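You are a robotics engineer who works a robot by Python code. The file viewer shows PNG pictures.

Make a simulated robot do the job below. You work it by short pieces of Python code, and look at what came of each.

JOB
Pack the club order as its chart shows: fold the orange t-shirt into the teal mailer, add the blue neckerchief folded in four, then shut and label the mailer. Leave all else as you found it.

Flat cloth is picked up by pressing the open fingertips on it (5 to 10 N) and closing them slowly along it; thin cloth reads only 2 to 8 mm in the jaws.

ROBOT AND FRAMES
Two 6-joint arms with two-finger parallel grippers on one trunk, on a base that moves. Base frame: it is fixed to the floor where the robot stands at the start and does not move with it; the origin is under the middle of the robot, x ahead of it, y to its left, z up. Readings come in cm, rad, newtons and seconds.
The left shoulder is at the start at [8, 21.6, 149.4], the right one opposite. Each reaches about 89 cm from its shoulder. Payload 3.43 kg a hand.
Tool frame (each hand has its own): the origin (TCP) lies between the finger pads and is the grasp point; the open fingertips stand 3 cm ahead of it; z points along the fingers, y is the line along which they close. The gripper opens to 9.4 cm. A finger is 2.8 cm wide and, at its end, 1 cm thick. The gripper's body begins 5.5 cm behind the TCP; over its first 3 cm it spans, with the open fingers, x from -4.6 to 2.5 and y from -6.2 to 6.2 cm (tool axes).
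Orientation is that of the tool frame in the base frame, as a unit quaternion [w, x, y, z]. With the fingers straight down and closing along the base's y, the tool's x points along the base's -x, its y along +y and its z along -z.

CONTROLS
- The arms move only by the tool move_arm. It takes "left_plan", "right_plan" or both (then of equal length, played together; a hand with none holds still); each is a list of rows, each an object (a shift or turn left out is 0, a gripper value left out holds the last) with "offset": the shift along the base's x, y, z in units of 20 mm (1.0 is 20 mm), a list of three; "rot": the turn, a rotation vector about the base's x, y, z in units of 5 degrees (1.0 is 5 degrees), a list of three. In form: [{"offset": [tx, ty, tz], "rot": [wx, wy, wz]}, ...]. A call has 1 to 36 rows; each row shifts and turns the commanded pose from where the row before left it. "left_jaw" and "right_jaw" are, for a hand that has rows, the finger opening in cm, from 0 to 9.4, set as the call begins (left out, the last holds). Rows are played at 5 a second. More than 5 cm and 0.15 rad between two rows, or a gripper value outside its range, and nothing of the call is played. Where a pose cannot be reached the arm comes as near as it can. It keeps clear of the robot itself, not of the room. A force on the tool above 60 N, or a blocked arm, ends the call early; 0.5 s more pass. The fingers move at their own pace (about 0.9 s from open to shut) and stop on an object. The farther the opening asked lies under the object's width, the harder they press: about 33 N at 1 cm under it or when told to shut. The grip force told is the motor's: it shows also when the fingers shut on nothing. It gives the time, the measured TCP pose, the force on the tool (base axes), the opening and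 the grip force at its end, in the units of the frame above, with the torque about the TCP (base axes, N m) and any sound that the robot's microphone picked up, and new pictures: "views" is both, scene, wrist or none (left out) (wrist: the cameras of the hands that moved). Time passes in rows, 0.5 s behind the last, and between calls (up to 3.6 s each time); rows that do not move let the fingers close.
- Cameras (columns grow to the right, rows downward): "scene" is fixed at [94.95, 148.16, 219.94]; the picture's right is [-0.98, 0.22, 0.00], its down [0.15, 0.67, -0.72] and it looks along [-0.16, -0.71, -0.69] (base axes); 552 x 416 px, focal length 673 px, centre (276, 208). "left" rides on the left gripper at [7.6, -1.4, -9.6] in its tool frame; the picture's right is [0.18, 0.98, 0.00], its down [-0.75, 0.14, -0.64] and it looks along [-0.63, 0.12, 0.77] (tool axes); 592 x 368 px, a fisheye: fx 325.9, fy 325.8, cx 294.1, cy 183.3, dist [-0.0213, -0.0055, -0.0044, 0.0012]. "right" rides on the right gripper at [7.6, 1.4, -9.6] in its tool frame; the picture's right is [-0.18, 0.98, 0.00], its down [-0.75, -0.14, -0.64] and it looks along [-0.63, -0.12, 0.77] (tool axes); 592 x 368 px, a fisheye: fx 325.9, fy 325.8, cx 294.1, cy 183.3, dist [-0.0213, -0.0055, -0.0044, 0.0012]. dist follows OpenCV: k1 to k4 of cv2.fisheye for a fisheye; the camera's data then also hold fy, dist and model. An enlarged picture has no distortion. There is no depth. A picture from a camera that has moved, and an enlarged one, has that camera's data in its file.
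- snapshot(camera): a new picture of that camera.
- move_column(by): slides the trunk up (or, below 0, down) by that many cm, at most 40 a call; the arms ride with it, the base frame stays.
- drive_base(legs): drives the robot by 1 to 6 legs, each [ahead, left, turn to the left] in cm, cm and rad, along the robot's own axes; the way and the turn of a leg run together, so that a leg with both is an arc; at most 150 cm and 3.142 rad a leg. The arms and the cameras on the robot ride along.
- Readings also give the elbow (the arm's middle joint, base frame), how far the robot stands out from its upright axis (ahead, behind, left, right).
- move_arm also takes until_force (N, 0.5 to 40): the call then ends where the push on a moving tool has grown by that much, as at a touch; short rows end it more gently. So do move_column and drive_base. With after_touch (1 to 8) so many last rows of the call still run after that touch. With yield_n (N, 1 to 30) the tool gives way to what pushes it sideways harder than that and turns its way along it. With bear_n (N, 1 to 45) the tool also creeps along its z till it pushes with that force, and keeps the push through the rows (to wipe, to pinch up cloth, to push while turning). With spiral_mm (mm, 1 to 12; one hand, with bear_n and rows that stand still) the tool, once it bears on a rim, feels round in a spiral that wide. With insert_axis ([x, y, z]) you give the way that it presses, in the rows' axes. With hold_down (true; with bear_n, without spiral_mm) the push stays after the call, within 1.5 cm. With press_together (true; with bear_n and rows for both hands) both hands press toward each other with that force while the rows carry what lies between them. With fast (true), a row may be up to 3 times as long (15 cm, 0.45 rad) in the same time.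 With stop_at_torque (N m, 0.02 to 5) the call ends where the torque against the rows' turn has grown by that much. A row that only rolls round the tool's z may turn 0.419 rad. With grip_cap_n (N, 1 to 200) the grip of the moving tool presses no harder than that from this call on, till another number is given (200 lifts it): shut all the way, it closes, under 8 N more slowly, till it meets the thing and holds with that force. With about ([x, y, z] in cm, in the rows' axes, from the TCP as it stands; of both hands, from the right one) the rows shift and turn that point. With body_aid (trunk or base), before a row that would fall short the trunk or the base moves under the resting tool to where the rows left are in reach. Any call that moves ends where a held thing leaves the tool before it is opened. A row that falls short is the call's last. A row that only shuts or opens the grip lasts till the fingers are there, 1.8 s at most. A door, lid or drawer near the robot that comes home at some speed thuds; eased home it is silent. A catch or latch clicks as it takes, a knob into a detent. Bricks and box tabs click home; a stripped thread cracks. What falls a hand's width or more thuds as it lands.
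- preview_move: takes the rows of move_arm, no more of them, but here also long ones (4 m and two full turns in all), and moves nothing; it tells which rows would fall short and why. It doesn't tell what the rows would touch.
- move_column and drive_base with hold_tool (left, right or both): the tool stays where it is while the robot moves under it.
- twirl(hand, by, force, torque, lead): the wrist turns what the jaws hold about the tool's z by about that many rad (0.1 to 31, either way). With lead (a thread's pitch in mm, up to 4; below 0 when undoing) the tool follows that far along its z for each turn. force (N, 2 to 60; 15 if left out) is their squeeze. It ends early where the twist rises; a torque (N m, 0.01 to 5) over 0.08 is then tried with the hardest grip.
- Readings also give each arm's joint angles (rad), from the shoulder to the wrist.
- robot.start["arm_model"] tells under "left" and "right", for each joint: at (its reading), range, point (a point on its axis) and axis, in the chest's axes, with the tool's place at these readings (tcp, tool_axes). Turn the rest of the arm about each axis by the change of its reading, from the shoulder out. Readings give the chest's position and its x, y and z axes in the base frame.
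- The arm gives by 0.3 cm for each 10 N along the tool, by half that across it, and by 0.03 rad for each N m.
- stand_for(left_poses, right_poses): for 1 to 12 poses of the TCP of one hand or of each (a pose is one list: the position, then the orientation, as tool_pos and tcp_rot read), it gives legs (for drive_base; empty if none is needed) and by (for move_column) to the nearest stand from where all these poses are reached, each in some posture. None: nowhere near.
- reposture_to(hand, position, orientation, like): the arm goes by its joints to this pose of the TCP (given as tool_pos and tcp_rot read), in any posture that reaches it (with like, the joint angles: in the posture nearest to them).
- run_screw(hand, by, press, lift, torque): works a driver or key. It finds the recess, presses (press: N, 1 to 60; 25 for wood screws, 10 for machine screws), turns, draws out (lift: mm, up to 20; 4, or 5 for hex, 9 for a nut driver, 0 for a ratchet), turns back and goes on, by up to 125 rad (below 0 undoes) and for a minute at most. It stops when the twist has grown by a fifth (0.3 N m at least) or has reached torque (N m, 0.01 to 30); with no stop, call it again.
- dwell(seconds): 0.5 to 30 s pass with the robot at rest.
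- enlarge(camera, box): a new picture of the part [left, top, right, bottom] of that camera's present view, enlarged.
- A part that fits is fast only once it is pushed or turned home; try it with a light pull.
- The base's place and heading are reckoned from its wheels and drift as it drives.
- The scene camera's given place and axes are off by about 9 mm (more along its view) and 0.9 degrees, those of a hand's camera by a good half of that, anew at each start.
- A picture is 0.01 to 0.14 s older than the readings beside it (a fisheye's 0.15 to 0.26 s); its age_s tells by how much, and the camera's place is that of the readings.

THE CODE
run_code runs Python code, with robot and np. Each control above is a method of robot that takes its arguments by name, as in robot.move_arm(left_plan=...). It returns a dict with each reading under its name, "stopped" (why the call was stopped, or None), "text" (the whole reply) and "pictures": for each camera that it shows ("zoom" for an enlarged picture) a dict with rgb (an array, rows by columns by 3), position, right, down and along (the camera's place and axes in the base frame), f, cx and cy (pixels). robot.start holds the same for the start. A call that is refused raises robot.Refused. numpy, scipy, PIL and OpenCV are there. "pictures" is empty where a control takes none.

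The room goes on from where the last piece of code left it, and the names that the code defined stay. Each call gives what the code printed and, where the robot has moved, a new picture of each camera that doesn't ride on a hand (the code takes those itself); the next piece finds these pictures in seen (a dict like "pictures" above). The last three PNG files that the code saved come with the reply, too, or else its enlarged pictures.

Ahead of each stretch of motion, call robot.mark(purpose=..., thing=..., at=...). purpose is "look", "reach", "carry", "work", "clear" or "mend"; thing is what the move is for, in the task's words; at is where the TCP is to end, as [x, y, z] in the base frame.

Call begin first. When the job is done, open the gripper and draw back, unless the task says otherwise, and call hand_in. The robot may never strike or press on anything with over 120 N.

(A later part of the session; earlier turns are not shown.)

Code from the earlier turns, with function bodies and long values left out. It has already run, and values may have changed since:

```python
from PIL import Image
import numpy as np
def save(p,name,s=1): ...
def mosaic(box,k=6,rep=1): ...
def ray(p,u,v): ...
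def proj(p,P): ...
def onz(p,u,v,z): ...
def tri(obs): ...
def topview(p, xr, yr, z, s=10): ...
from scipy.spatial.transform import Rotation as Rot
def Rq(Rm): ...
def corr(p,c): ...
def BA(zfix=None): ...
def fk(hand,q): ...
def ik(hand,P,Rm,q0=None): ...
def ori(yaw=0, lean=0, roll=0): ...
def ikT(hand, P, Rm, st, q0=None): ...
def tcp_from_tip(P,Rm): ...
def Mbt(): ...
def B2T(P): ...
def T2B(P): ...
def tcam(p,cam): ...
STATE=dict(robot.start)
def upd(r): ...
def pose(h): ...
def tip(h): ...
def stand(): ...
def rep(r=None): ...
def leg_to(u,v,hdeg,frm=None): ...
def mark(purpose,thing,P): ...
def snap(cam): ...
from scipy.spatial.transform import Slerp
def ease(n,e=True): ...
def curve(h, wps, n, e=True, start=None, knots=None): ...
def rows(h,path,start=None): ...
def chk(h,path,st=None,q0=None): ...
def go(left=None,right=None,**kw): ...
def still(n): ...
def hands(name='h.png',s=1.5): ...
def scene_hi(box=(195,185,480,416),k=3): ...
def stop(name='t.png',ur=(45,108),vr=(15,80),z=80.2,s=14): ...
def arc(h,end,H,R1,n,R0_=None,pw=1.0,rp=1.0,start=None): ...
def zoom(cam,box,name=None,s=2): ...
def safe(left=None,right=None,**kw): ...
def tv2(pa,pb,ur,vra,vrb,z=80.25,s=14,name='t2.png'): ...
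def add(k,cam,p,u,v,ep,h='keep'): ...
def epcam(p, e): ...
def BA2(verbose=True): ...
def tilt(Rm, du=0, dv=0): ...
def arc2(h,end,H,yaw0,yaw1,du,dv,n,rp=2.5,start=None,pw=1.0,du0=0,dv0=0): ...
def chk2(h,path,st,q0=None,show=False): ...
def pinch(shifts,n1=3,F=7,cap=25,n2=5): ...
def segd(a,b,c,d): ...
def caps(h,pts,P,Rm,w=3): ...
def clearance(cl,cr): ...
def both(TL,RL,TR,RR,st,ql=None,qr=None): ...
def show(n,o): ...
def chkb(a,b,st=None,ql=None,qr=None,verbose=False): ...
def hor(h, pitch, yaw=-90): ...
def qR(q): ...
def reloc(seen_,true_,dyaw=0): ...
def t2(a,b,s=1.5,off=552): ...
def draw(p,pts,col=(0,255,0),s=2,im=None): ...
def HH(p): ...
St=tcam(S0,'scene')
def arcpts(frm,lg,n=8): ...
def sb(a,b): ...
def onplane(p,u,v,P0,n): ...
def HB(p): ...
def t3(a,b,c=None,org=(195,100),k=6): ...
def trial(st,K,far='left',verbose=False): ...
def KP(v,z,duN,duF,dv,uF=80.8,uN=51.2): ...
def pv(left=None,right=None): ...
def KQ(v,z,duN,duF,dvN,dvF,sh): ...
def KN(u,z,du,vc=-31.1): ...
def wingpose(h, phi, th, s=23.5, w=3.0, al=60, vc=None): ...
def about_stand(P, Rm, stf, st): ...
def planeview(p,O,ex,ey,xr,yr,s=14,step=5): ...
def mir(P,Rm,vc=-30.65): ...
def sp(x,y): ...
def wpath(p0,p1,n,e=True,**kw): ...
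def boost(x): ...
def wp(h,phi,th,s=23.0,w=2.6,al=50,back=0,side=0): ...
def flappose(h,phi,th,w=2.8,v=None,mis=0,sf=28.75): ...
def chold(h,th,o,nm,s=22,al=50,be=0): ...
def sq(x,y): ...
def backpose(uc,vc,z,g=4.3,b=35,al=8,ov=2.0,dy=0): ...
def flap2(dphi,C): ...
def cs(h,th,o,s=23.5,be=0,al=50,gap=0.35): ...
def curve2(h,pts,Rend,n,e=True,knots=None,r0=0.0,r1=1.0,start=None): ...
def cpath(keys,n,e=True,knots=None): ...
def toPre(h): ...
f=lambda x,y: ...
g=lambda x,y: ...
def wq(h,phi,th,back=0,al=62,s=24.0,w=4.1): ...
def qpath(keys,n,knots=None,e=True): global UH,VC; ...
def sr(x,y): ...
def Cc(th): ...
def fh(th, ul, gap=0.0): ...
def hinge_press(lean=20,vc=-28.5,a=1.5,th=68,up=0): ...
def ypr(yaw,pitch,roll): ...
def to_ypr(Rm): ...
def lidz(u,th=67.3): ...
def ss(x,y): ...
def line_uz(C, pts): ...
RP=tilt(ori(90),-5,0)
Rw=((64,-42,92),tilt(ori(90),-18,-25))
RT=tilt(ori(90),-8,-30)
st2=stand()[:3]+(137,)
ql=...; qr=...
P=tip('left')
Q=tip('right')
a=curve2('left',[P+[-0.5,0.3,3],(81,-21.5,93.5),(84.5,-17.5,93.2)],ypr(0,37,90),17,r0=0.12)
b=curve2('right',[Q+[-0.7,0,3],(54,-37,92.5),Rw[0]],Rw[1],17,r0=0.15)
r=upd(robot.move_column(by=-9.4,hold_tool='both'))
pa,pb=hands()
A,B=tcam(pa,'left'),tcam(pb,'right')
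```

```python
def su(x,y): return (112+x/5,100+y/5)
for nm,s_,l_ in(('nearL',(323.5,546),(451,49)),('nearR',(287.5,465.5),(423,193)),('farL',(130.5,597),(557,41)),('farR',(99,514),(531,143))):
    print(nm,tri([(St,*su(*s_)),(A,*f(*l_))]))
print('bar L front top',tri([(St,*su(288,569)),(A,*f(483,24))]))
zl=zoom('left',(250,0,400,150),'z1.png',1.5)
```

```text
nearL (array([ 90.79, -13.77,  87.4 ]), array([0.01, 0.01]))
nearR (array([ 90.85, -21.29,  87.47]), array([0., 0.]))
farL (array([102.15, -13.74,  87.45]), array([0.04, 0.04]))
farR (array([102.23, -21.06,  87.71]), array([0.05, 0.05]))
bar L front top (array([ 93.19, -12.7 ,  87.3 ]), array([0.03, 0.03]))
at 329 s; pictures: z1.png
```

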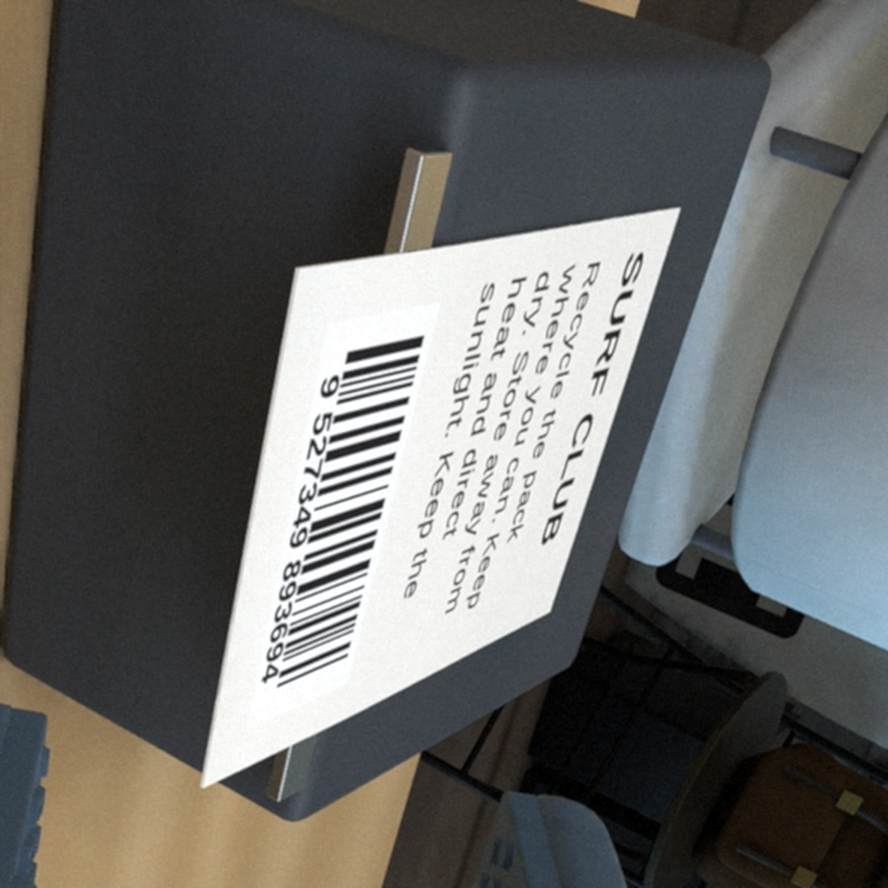

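```python
RG=ypr(0,30,90);PG=np.array([92.45,-17.53,87.58])
a=curve('left',[(PG-4.5*RG[:,2],RG),(PG,RG)],8)
print('rail',[min((T+Rm@np.array([x,y,z]))[2] for x in(-2.5,) for y in(-6.2,6.2) for z in(-8.5,-11.5)).round(1) for T,Rm in a])
b=[(tip('right'),pose('right')[1])]*8
r=safe(a,b,left_jaw=3.0,right_jaw=0,grip_cap_n=200)
pa,pb=hands();zoom('left',(220,30,400,200),'z1.png',1.3)
```

```text
rail [np.float64(92.3), np.float64(91.5), np.float64(90.4), np.float64(89.3), np.float64(88.3), np.float64(87.5), np.float64(86.9), np.float64(86.5)]
stopped: None | t 332.0 | sound []
left tip [ 92.44 -17.56  87.53] z [ 0.87  0.   -0.5 ] y [ 0.5  -0.01  0.87] F [-0.4  0.5 -0.8] w 3.02 gf 0.0
right tip [ 64.07 -42.01  91.9 ] z [ 0.29  0.41 -0.86] y [-0.95  0.07 -0.29] F [-1.  -0.9  0.6] w 0.0 gf 25.9
stand [ 11.41 -32.28   0.17 137.01]
at 332 s; pictures: scene, h.png, z1.png
```

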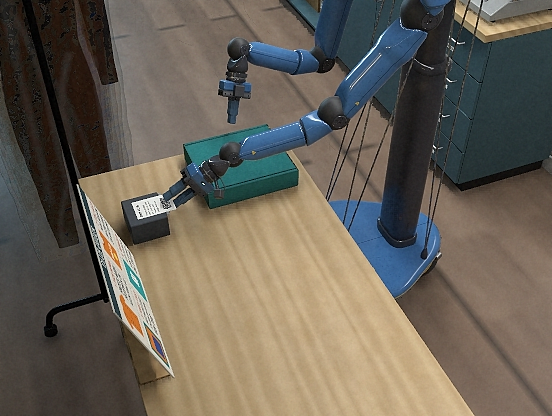

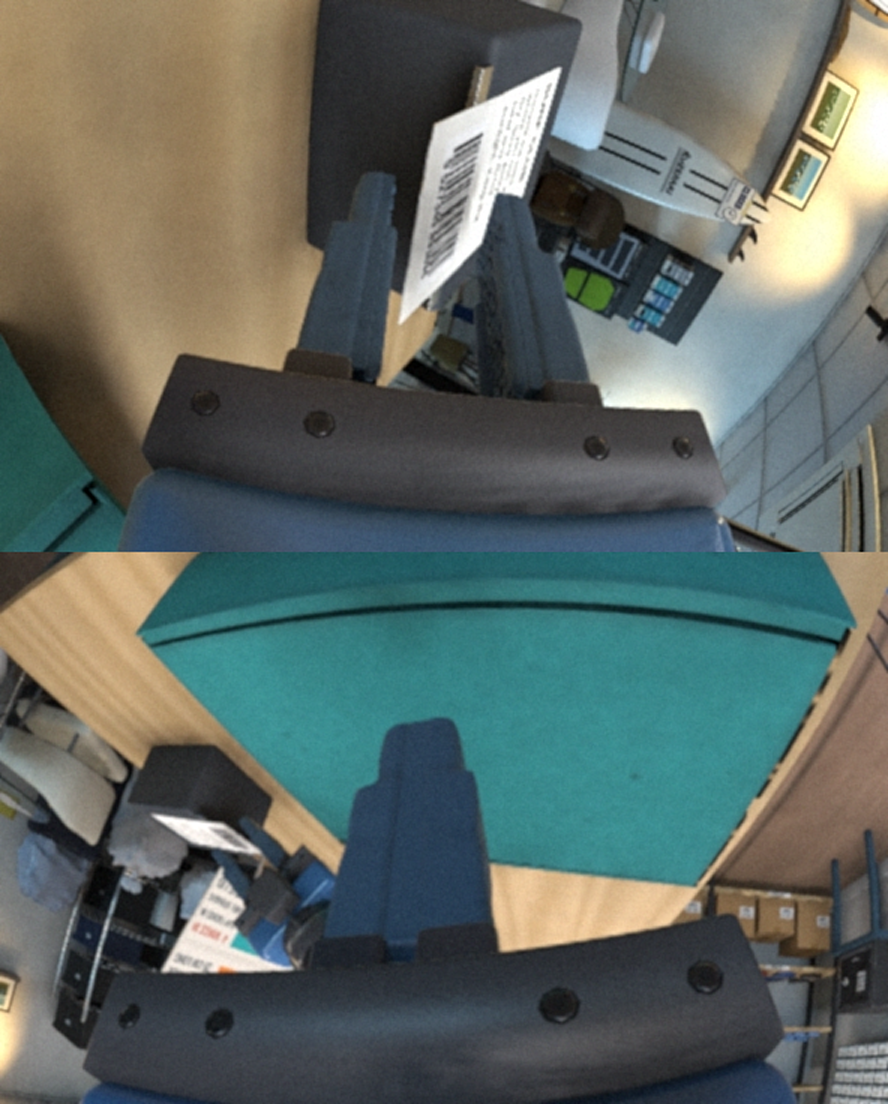

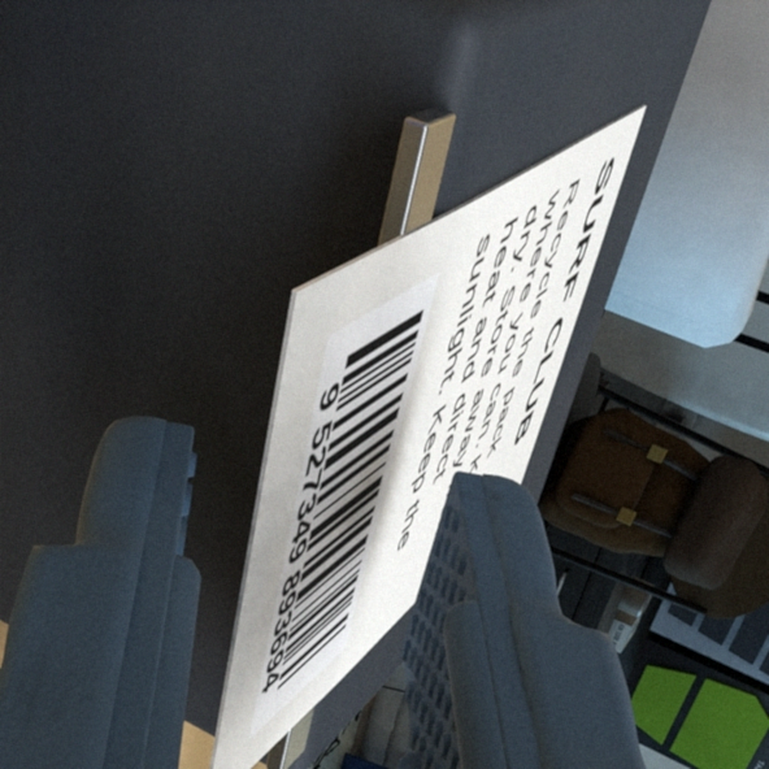

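```python
a=curve('left',[((92.5,-17.53,87.8),RG)],3);a+=[a[-1]]*6
r=safe(a,None,left_jaw=0,grip_cap_n=15)
pa,pb=hands();zoom('left',(220,30,400,200),'z1.png',1.3);zoom('scene',(118,175,200,245),'z2.png',1.3)
```

```text
stopped: None | t 334.3 | sound []
left tip [ 92.53 -17.47  88.53] z [ 0.88 -0.   -0.48] y [0.48 0.   0.88] F [-1.3  2.5  6.5] w 0.13 gf 16.9
right tip [ 63.9  -41.93  92.04] z [ 0.3   0.42 -0.86] y [-0.95  0.06 -0.3 ] F [-0.1 -0.1  0. ] w 0.0 gf 25.9
stand [ 11.41 -32.28   0.17 137.01]
at 334 s; pictures: scene, h.png, z1.png, z2.png
```

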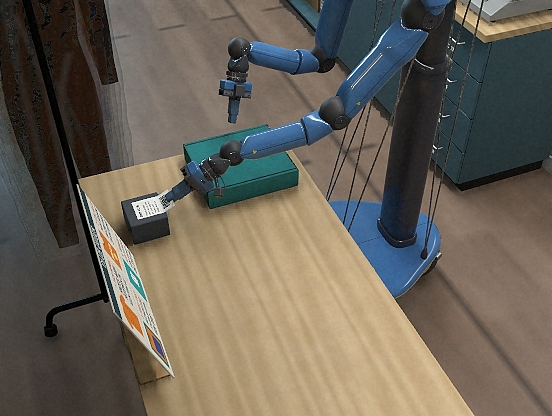

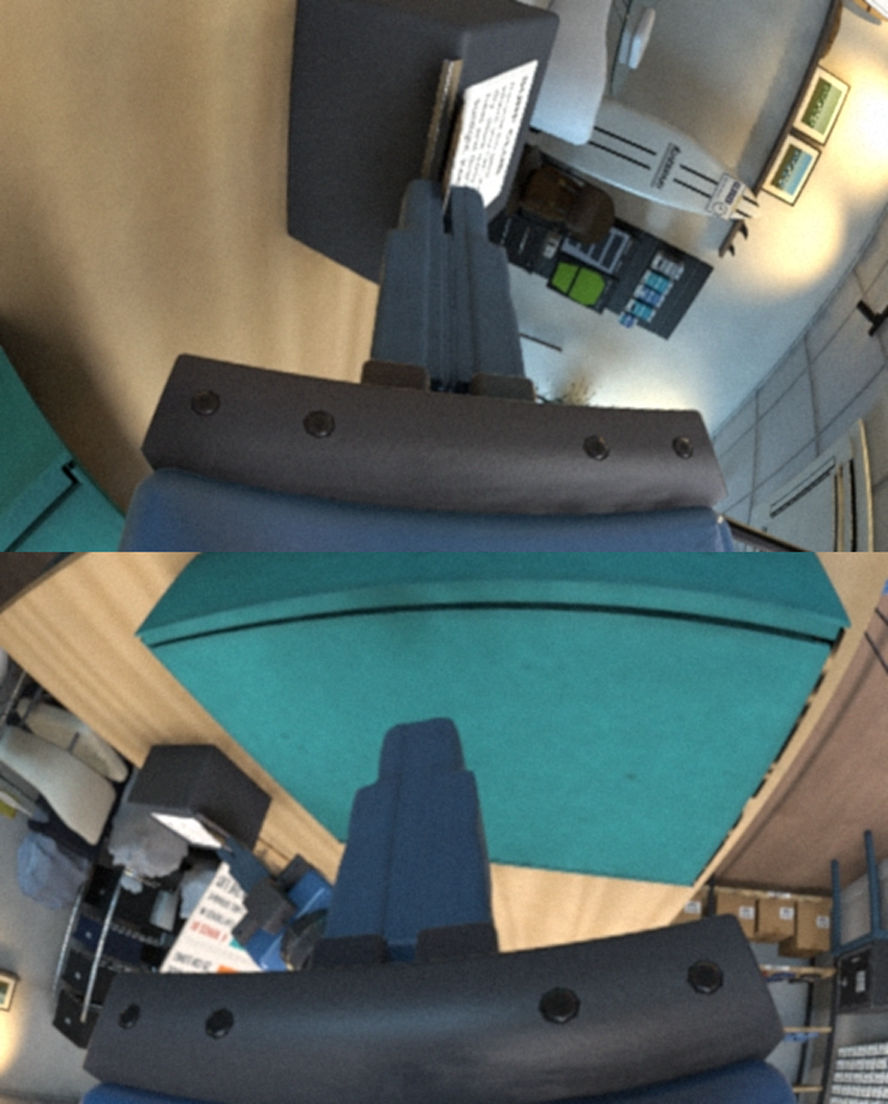

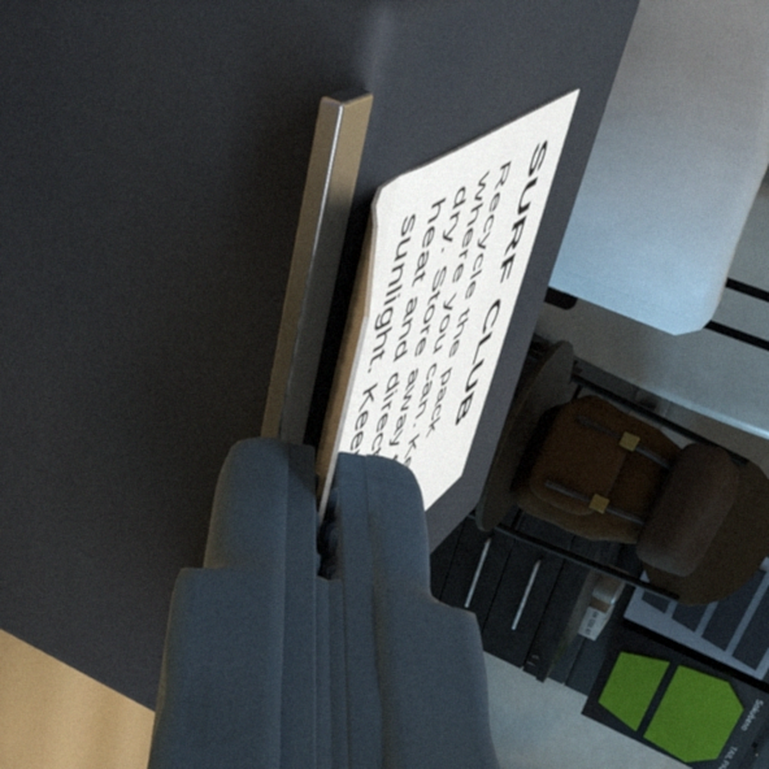

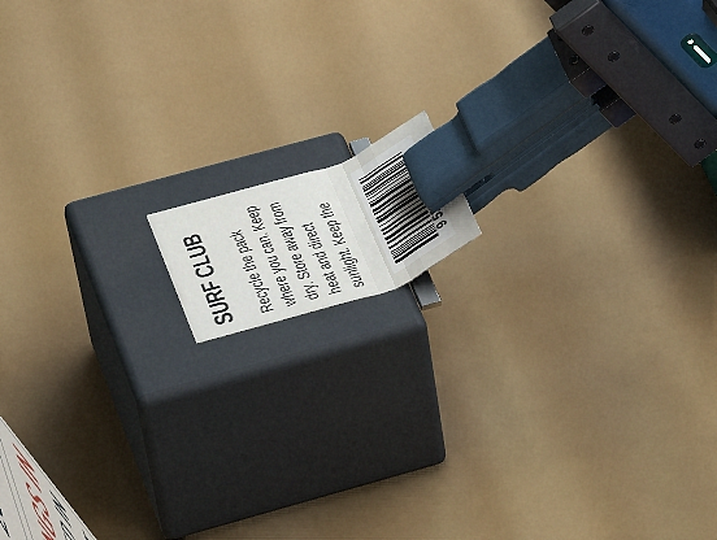

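```python
def labpose(H,p): 
    Rm=ypr(0,p,90);return np.array([H[0],-17.5,H[1]])-2.35*Rm[:,2],Rm
W=[labpose((95.1,89.35),31),labpose((95.6,91.25),34),labpose((96.4,92.9),38)]
st0=(np.array([92.5,-17.53,87.8]),RG)
a=curve('left',W,9,start=st0)
mark('work','label',W[-1][0]-3*W[-1][1][:,2])
r=upd(robot.move_arm(left_plan=rows('left',a,start=(st0[0]-3*RG[:,2],RG)) if False else None,until_force=15)) if False else None
```

```text
at 334 s; pictures: none, as the robot has not moved
```

```python
r=upd(robot.move_arm(left_plan=rows('left',a,start=(st0[0]-3*RG[:,2],RG)),until_force=15));rep(r)
pa,pb=hands();zoom('left',(220,0,440,200),'z1.png',1.3);zoom('scene',(118,160,210,245),'z2.png',1.3)
```

```text
stopped: None | t 337.7 | sound []
left tip [ 94.61 -17.47  94.37] z [ 0.79  0.   -0.61] y [ 0.61 -0.    0.79] F [ 0.3  1.4 -1.4] w 0.03 gf 14.5
right tip [ 64.05 -41.98  91.94] z [ 0.29  0.41 -0.86] y [-0.95  0.07 -0.29] F [-0.3 -0.8 -0.9] w 0.0 gf 25.9
stand [ 11.4  -32.28   0.17 137.01]
at 338 s; pictures: scene, h.png, z1.png, z2.png
```

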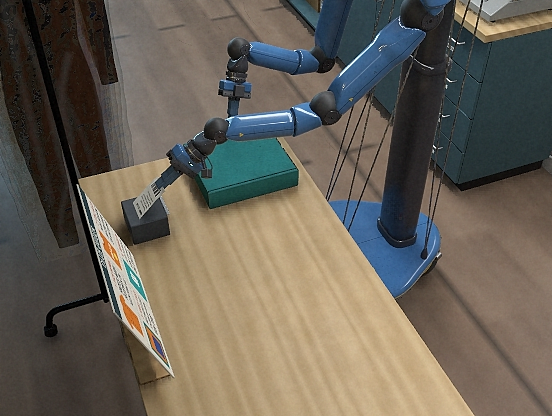

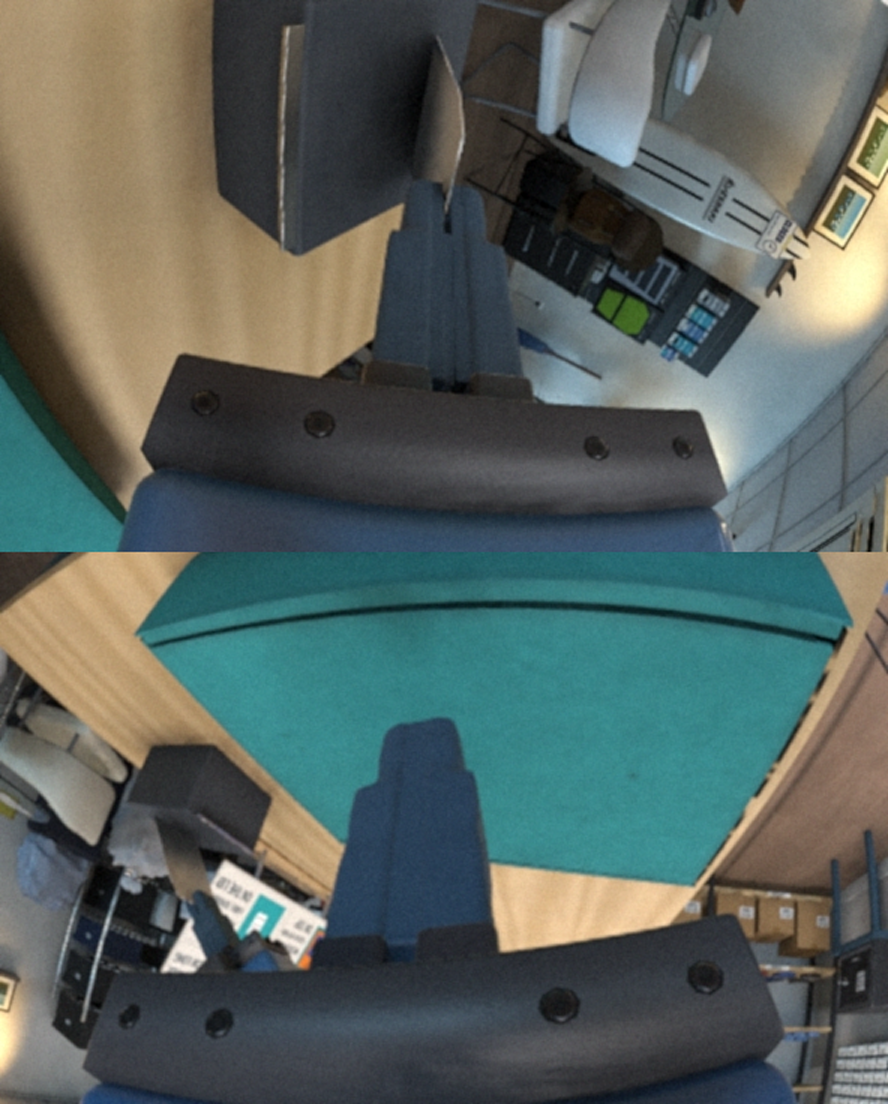

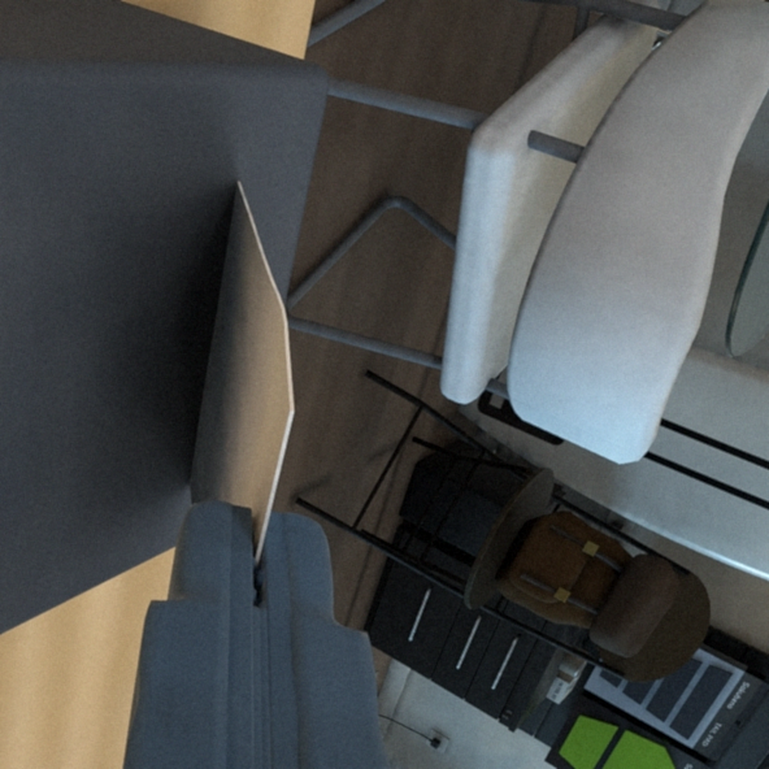

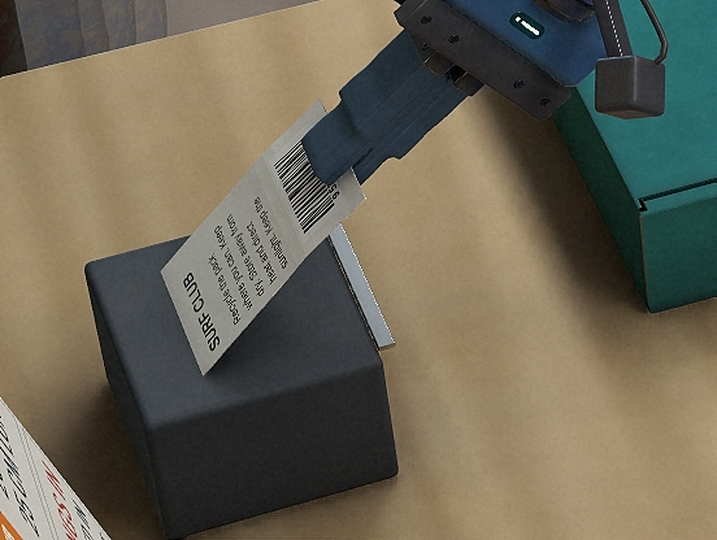

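```python
RG2=ypr(0,38,90)
a=curve('left',[((93,-17.8,97.5),RG2),((80,-24,98.5),RG2),((67,-30.3,96.8),RG2),((64.0,-30.85,95.3),RG2)],17)
bb=[(tip('right'),pose('right')[1])]*len(a);chkb(a,bb)
mark('carry','label',(59,-30.85,89.8))
r=safe(a,None)
pa,pb=hands();A,B=tcam(pa,'left'),tcam(pb,'right')
Image.fromarray(mosaic([175,100,320,220],6,1)).save('bx.png')
tv2(pa,pb,(46,84),(-47,-14),(-47,-14),86.7,16)
```

```text
errL 0.00 errR 0.00 mL 0.55 mR 0.34 clear 6.4 motor motor elbz 101
stopped: None | t 341.7 | sound []
left tip [ 63.93 -30.88  95.29] z [ 0.79 -0.   -0.62] y [0.62 0.01 0.79] F [ 2.2 -0.3  0.3] w 0.03 gf 13.9
right tip [ 64.05 -41.97  91.94] z [ 0.29  0.41 -0.86] y [-0.95  0.07 -0.29] F [-0.6 -0.5 -1.1] w 0.0 gf 26.2
stand [ 11.4  -32.28   0.17 137.01]
at 342 s; pictures: scene, h.png, bx.png, t2.png
```

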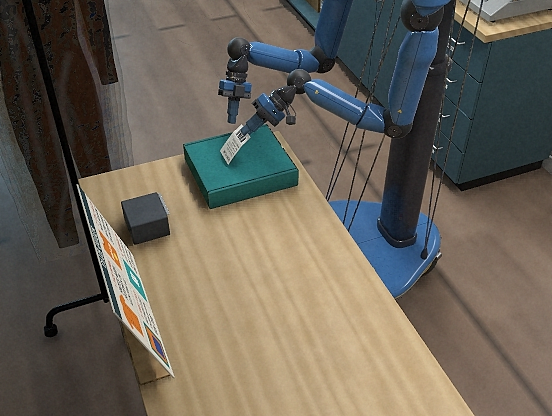

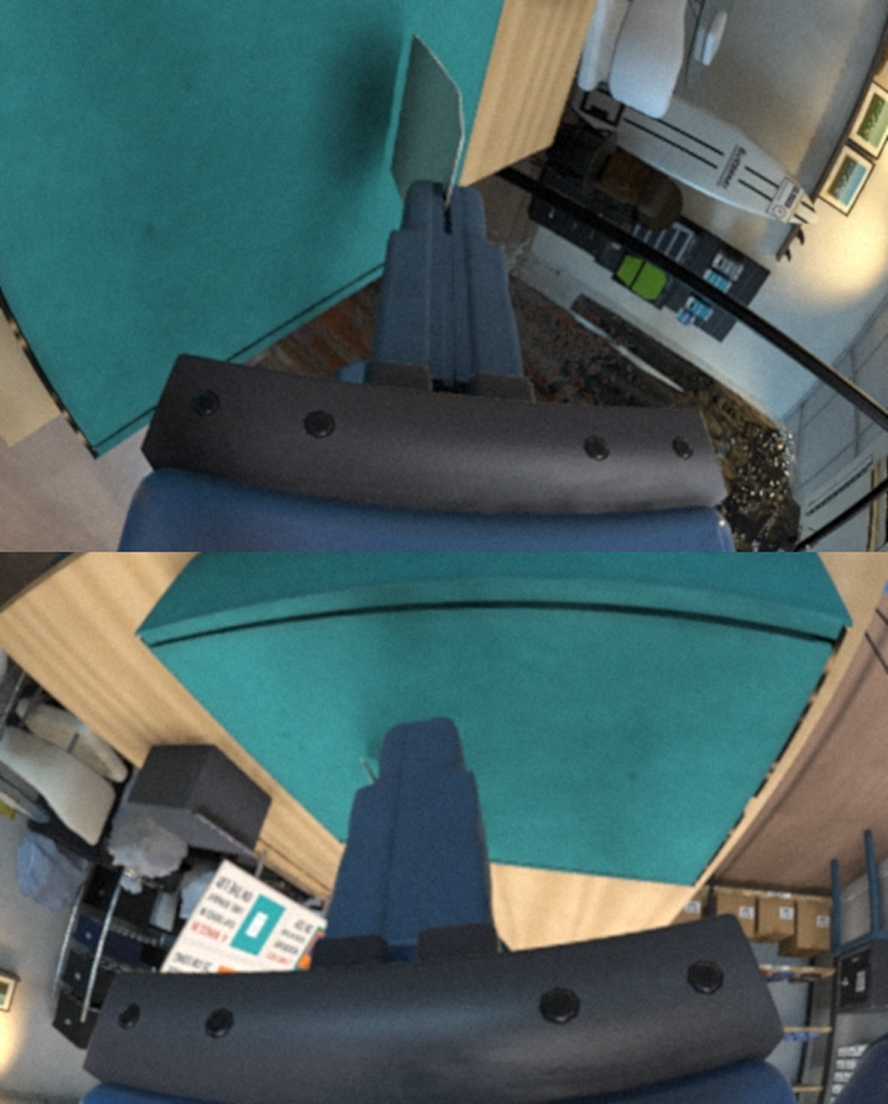

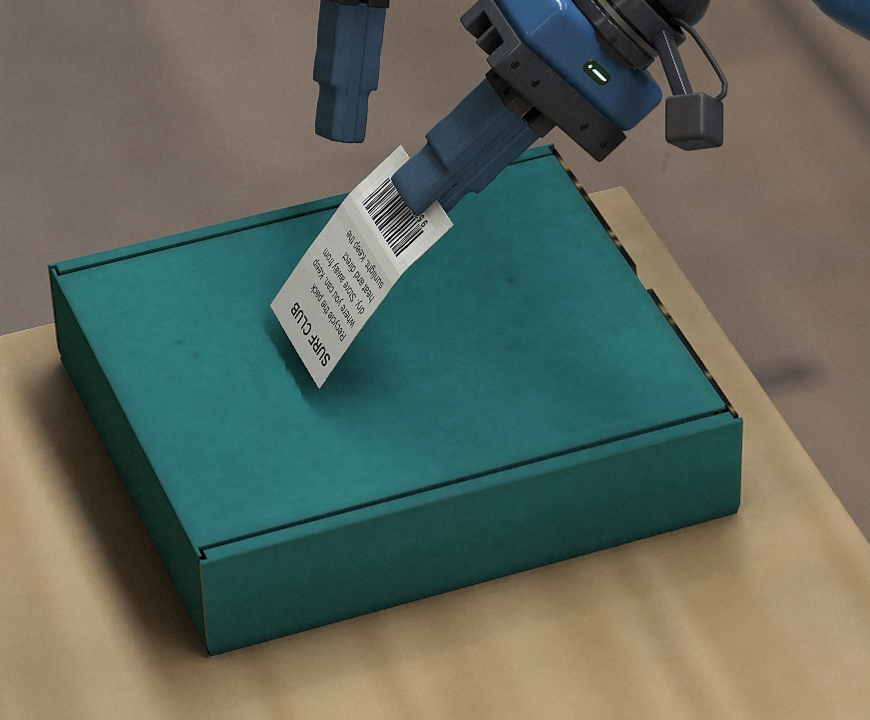

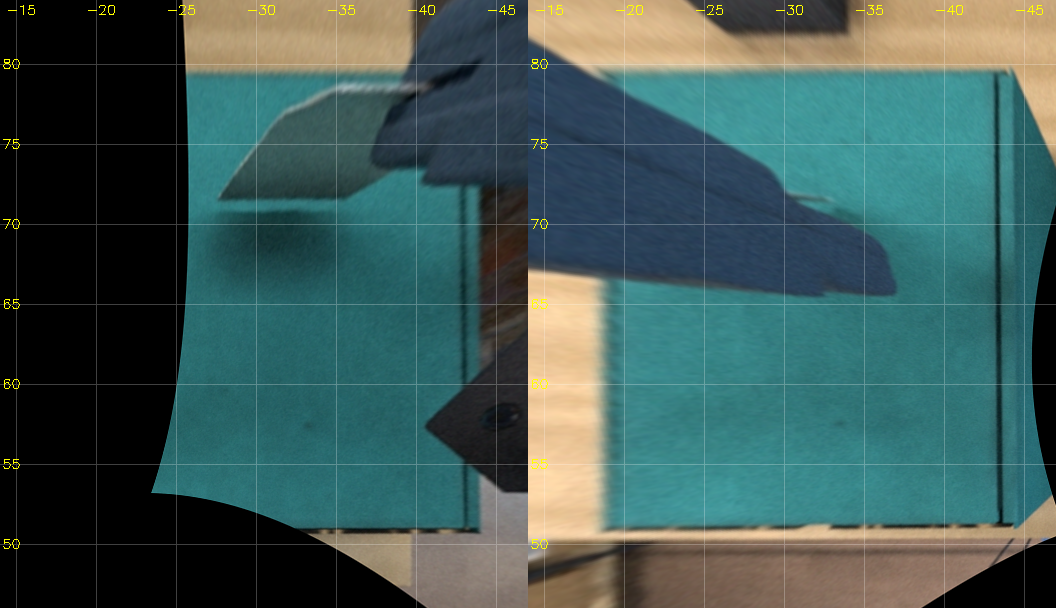

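```python
def sv(x,y): return (175+x/6,100+y/6)
fl=tri([(St,*sv(319,388)),(A,*f(415,35))]);fr=tri([(St,*sv(271,305)),(A,*f(391,167))]);print(fl,fr)
print('edge yaw',np.degrees(np.arctan2(fr[0][0]-fl[0][0],fl[0][1]-fr[0][1])))
print('near corners',onz(St,*sv(452,224),96.25),onz(St,*sv(402,146),96.25))
cs_=[onz(St,*sv(*p),86.6) for p in((200,560),(742,418),(554,144),(49,266))];print([c.round(2) for c in cs_])
print('centre',np.mean(cs_,0).round(2),'yaw',np.degrees(np.arctan2(cs_[0][1]-cs_[1][1],cs_[0][0]-cs_[1][0])).round(2),np.degrees(np.arctan2(cs_[3][1]-cs_[2][1],cs_[3][0]-cs_[2][0])).round(2))
```

```text
(array([ 70.42, -27.26,  87.66]), array([0.03, 0.03])) (array([ 70.51, -34.65,  87.65]), array([0.1, 0.1]))
edge yaw 0.6977490172747864
near corners [ 62.90482195 -27.00167076  96.25      ] [ 62.96323617 -34.32157199  96.25      ]
[array([ 79.95, -17.83,  86.6 ]), array([ 50.52, -17.93,  86.6 ]), array([ 50.7 , -44.12,  86.6 ]), array([ 80.18, -43.87,  86.6 ])]
centre [ 65.34 -30.94  86.6 ] yaw 0.19 0.49
at 342 s; pictures: none, as the robot has not moved
```

```python
def lp(ang,p,F=(70.9,86.74),L=7.7):
    Rm=ypr(0,p,90);H=np.array([F[0]-L*np.cos(np.radians(ang)),-30.88,F[1]+L*np.sin(np.radians(ang))]);return H-2.35*Rm[:,2],Rm
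W=[lp(53.5,38),lp(40,37),lp(25,36),lp(12,35),lp(1,35)]
for w in W:print(w[0].round(2))
a=curve('left',W,13)
RT=tilt(ori(90),-6,-28)
b=curve('right',[((66.5,-39,92.5),tilt(ori(90),-12,-27)),((69,-30.6,89.6),RT)],13,knots=[0.6,1])
chkb(a,b)
r=safe(a,b)
pa,pb=hands();A,B=tcam(pa,'left'),tcam(pb,'right')
Image.fromarray(mosaic([175,100,320,220],6,1)).save('bx.png')
```

```text
[ 64.47 -30.88  94.38]
[ 63.12 -30.88  93.1 ]
[ 62.02 -30.88  91.38]
[ 61.44 -30.88  89.69]
[ 61.28 -30.88  88.22]
errL 0.00 errR 0.00 mL 0.57 mR 0.28 clear 3.2 fing fing elbz 101
stopped: None | t 344.6 | sound []
left tip [ 61.32 -30.84  88.21] z [ 0.82  0.   -0.58] y [ 0.58 -0.    0.82] F [0.8 0.3 0.9] w 0.03 gf 14.2
right tip [ 68.93 -30.57  89.6 ] z [ 0.11  0.47 -0.88] y [-0.99  0.03 -0.1 ] F [-0.4 -0.2  0.5] w 0.0 gf 25.5
stand [ 11.4  -32.28   0.17 137.01]
at 345 s; pictures: scene, h.png, bx.png
```

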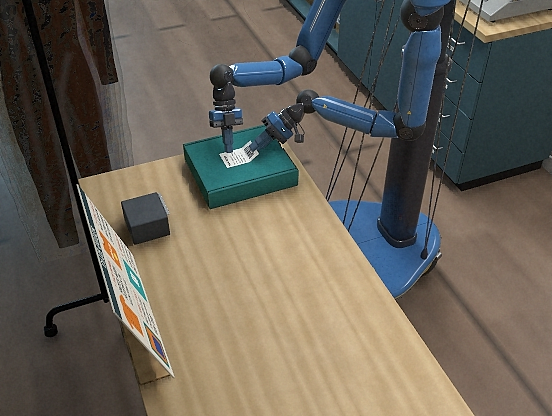

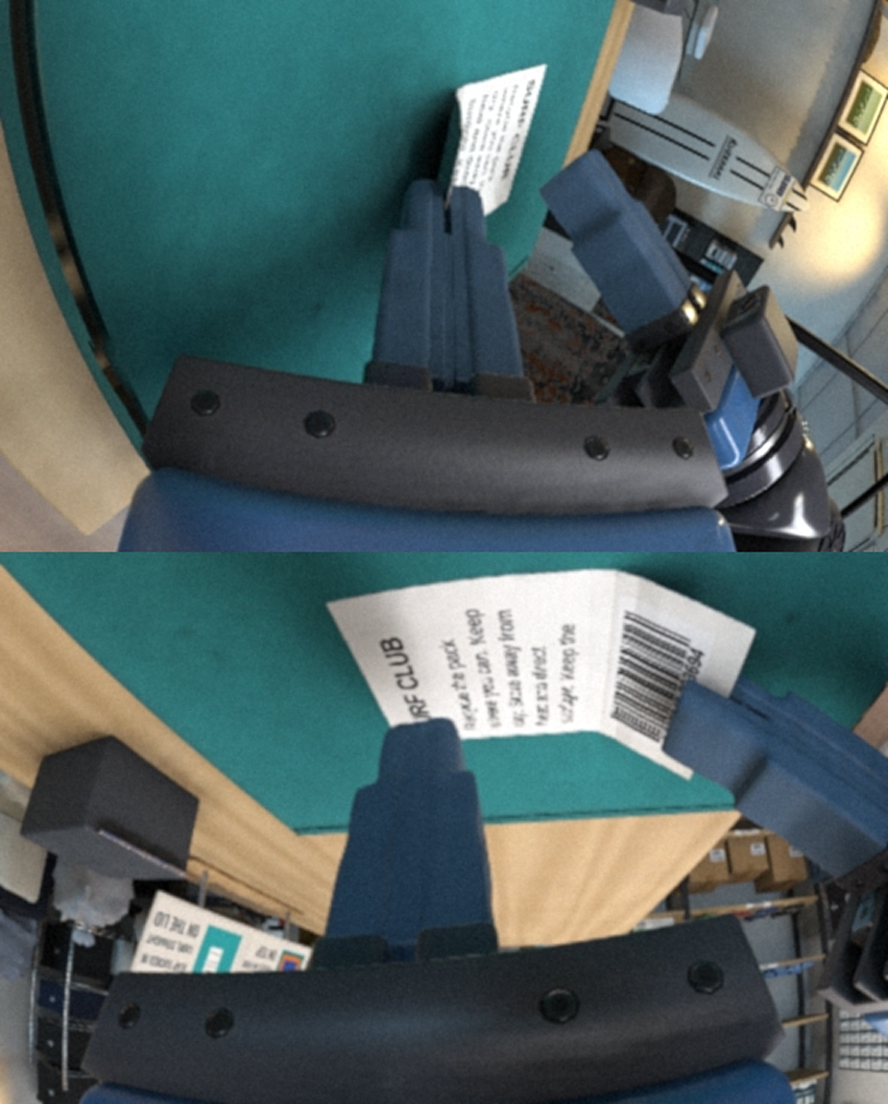

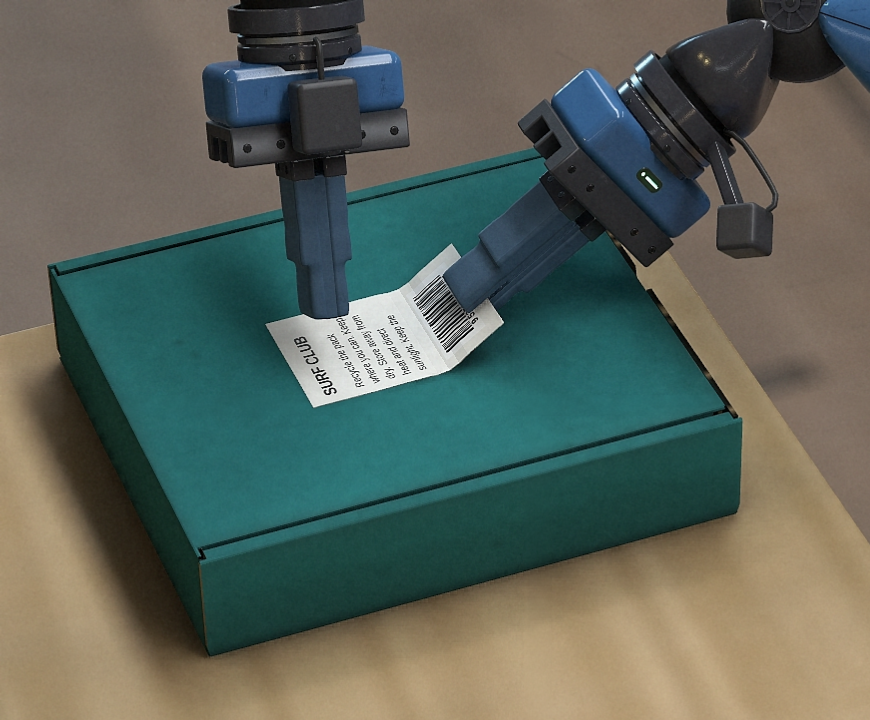

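```python
mark('work','label',np.array([69,-30,87.35])-3*RT[:,2])
b=curve('right',[((69,-29.8,87.55),RT)],3)
r=safe(None,b)
r=upd(robot.move_arm(right_plan=still(5),bear_n=7,hold_down=True));rep(r);print([l for l in r['text'].split('\n') if 'click' in l.lower() or 'sound' in l.lower()])
pa,pb=hands();A,B=tcam(pa,'left'),tcam(pb,'right')
```

```text
stopped: None | t 345.8 | sound []
left tip [ 61.33 -30.84  88.24] z [ 0.82  0.   -0.58] y [ 0.58 -0.    0.82] F [0.3 0.2 1. ] w 0.03 gf 14.0
right tip [ 69.03 -29.78  87.58] z [ 0.1   0.47 -0.88] y [-0.99  0.02 -0.1 ] F [0.1 0.5 0.9] w 0.0 gf 25.8
stand [ 11.41 -32.28   0.17 137.01]
stopped: None | t 346.9 | sound []
left tip [ 61.31 -30.84  88.21] z [ 0.82  0.   -0.58] y [ 0.58 -0.    0.82] F [ 1.8  0.8 -0.3] w 0.03 gf 14.5
right tip [ 69.08 -29.7   87.35] z [ 0.1   0.47 -0.88] y [-0.99  0.02 -0.1 ] F [-2.1 -3.6  4.9] w 0.0 gf 25.9
stand [ 11.4  -32.29   0.17 137.01]
[]
at 347 s; pictures: scene, h.png
```

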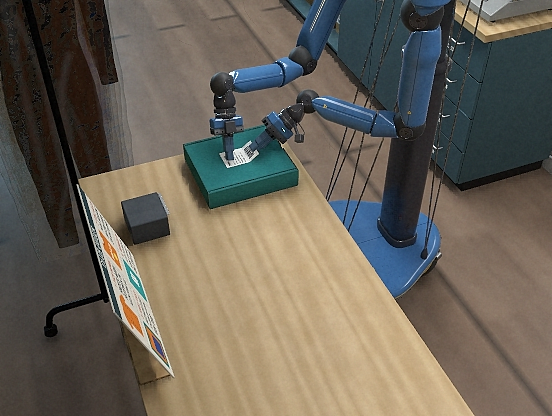

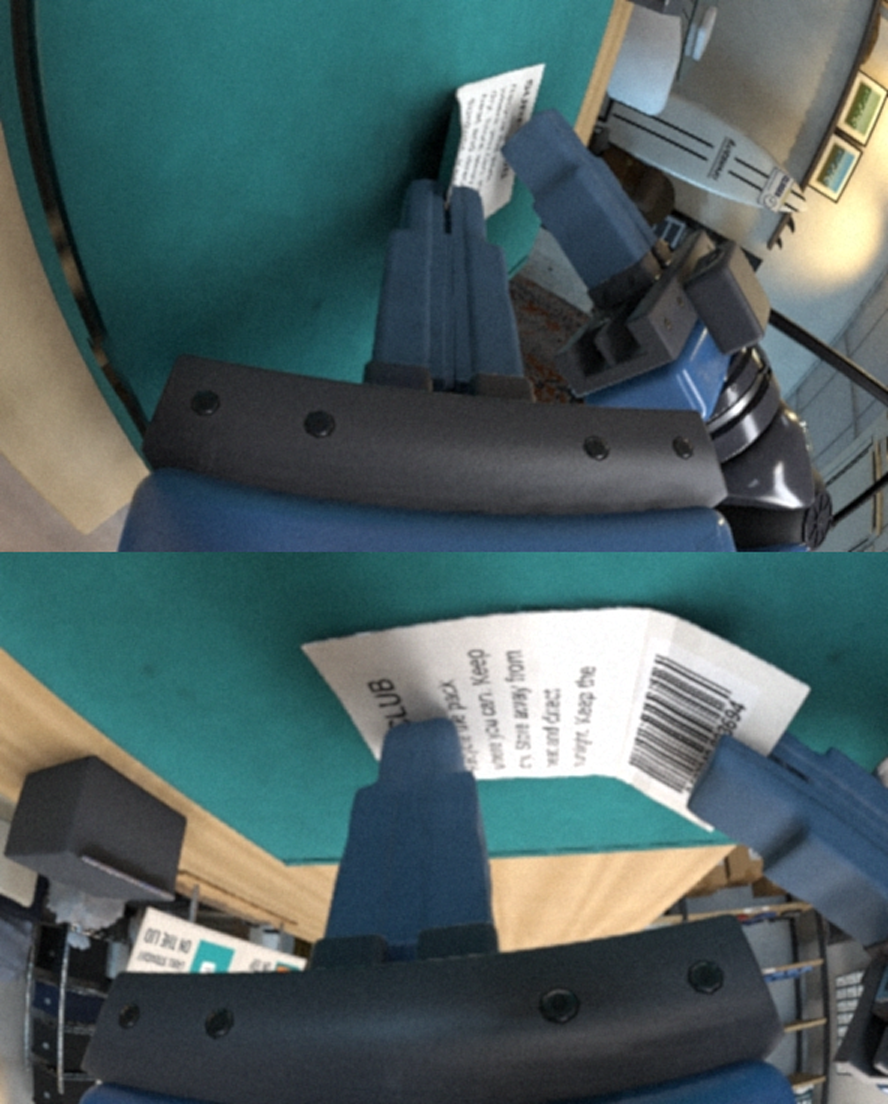

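```python
P,Rm=tip('left'),pose('left')[1];yu=Rm[:,1]
a=[(P+0.1*yu,Rm),(P+0.35*yu,Rm),(P+0.5*yu,Rm)]
a+=curve('left',[(P+0.5*yu-3.2*Rm[:,2],Rm),((54.5,-24,94),ypr(3,42,90)),((52,-8,98),ypr(0,52,90))],12,start=a[-1])
bb=[(tip('right'),pose('right')[1])]*len(a);chkb(a,bb);chk('left',a)
mark('clear','label',(50,-8,100))
r=safe(a,None,left_jaw=1.5,grip_cap_n=200)
pa,pb=hands();A,B=tcam(pa,'left'),tcam(pb,'right')
Image.fromarray(mosaic([175,100,320,220],6,1)).save('bx.png')
```

```text
errL 0.00 errR 0.00 mL 0.03 mR 0.47 clear 2.8 fing fing elbz 101
left n 15 maxerr 0.00 minmargin 0.03 min elbow z 101 maxstep 3.3 cm 0.043 rad
stopped: None | t 351.1 | sound []
left tip [52.04 -7.99 97.97] z [ 0.62 -0.   -0.79] y [ 0.79 -0.01  0.62] F [-1.  -0.4 -0.8] w 1.54 gf 0.1
right tip [ 69.11 -29.66  87.28] z [ 0.1   0.47 -0.88] y [-0.99  0.02 -0.11] F [-1.4 -2.7  5.4] w 0.0 gf 26.0
stand [ 11.4  -32.28   0.17 137.01]
at 351 s; pictures: scene, h.png, bx.png
```

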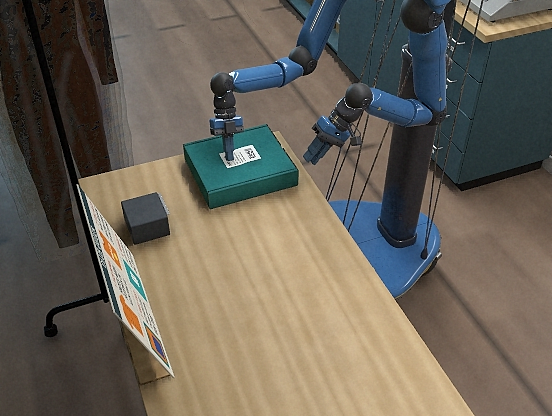

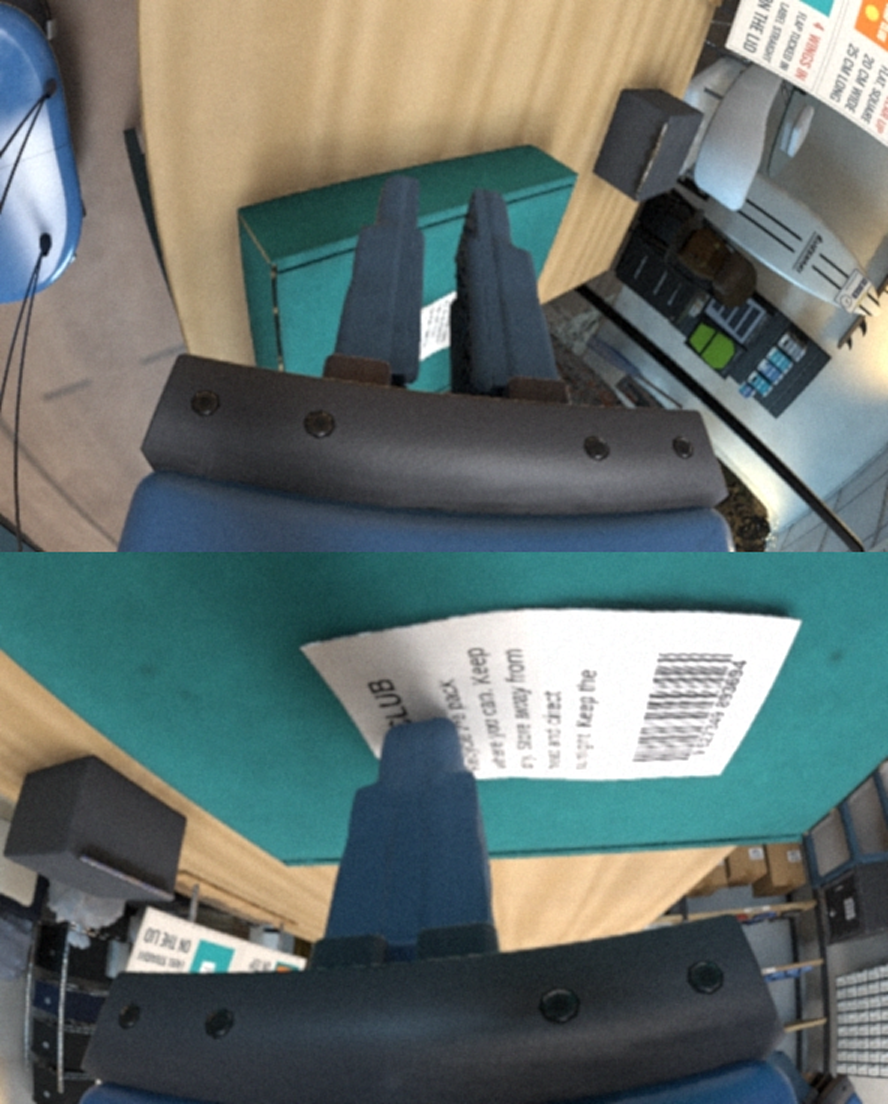

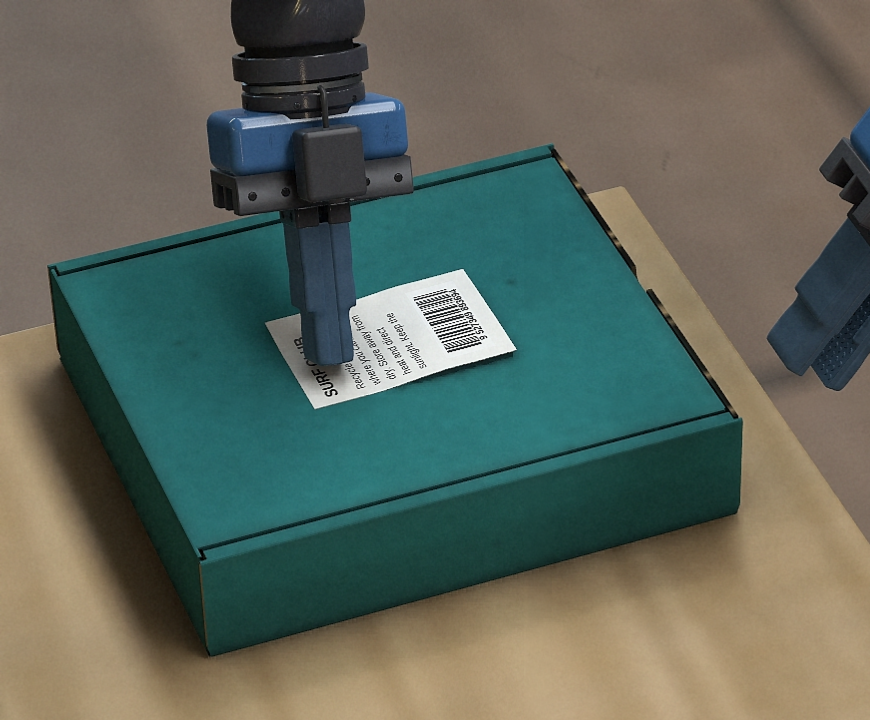

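```python
RV=tilt(ori(90),-3,-3)
def hop(u,v,z=86.95,n=6,h=1.3):
    P=tip('right');return curve('right',[(P+[0,0,h*0.8]+0.15*(np.array([u,v,P[2]])-P),Slerp([0,1],Rot.from_matrix([pose('right')[1],RV]))(0.2).as_matrix()),((u+0.15*(P[0]-u),v,z+h),RV),((u,v,z),RV)],n,knots=[0.25,0.72,1])
b=hop(65.2,-30.9,87.15,n=8);chk('right',b)
mark('work','label',(65.2,-30.9,89.8))
r=safe(None,b)
r=upd(robot.move_arm(right_plan=still(5),bear_n=10));rep(r)
pa,pb=hands();A,B=tcam(pa,'left'),tcam(pb,'right')
Image.fromarray(mosaic([175,100,320,220],6,1)).save('bx.png')
```

```text
right n 8 maxerr 0.00 minmargin 0.20 min elbow z 105 maxstep 1.1 cm 0.122 rad
stopped: None | t 353.0 | sound []
left tip [52.09 -7.97 97.92] z [ 0.62 -0.   -0.79] y [ 0.79 -0.    0.62] F [-0.6 -0.4 -0.5] w 1.54 gf 0.0
right tip [ 65.25 -30.71  86.86] z [ 0.05  0.05 -1.  ] y [-1.    0.01 -0.05] F [-1.4  0.2  1.8] w 0.0 gf 26.2
stand [ 11.4  -32.28   0.17 137.01]
stopped: None | t 354.2 | sound []
left tip [52.02 -7.98 97.94] z [ 0.62 -0.   -0.79] y [ 0.79 -0.01  0.62] F [-0.6 -0.5 -0.4] w 1.54 gf 0.0
right tip [ 65.2  -30.71  86.47] z [ 0.05  0.05 -1.  ] y [-1.    0.01 -0.05] F [-1.1  0.7  7.4] w 0.0 gf 26.0
stand [ 11.4  -32.28   0.17 137.02]
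at 354 s; pictures: scene, h.png, bx.png
```

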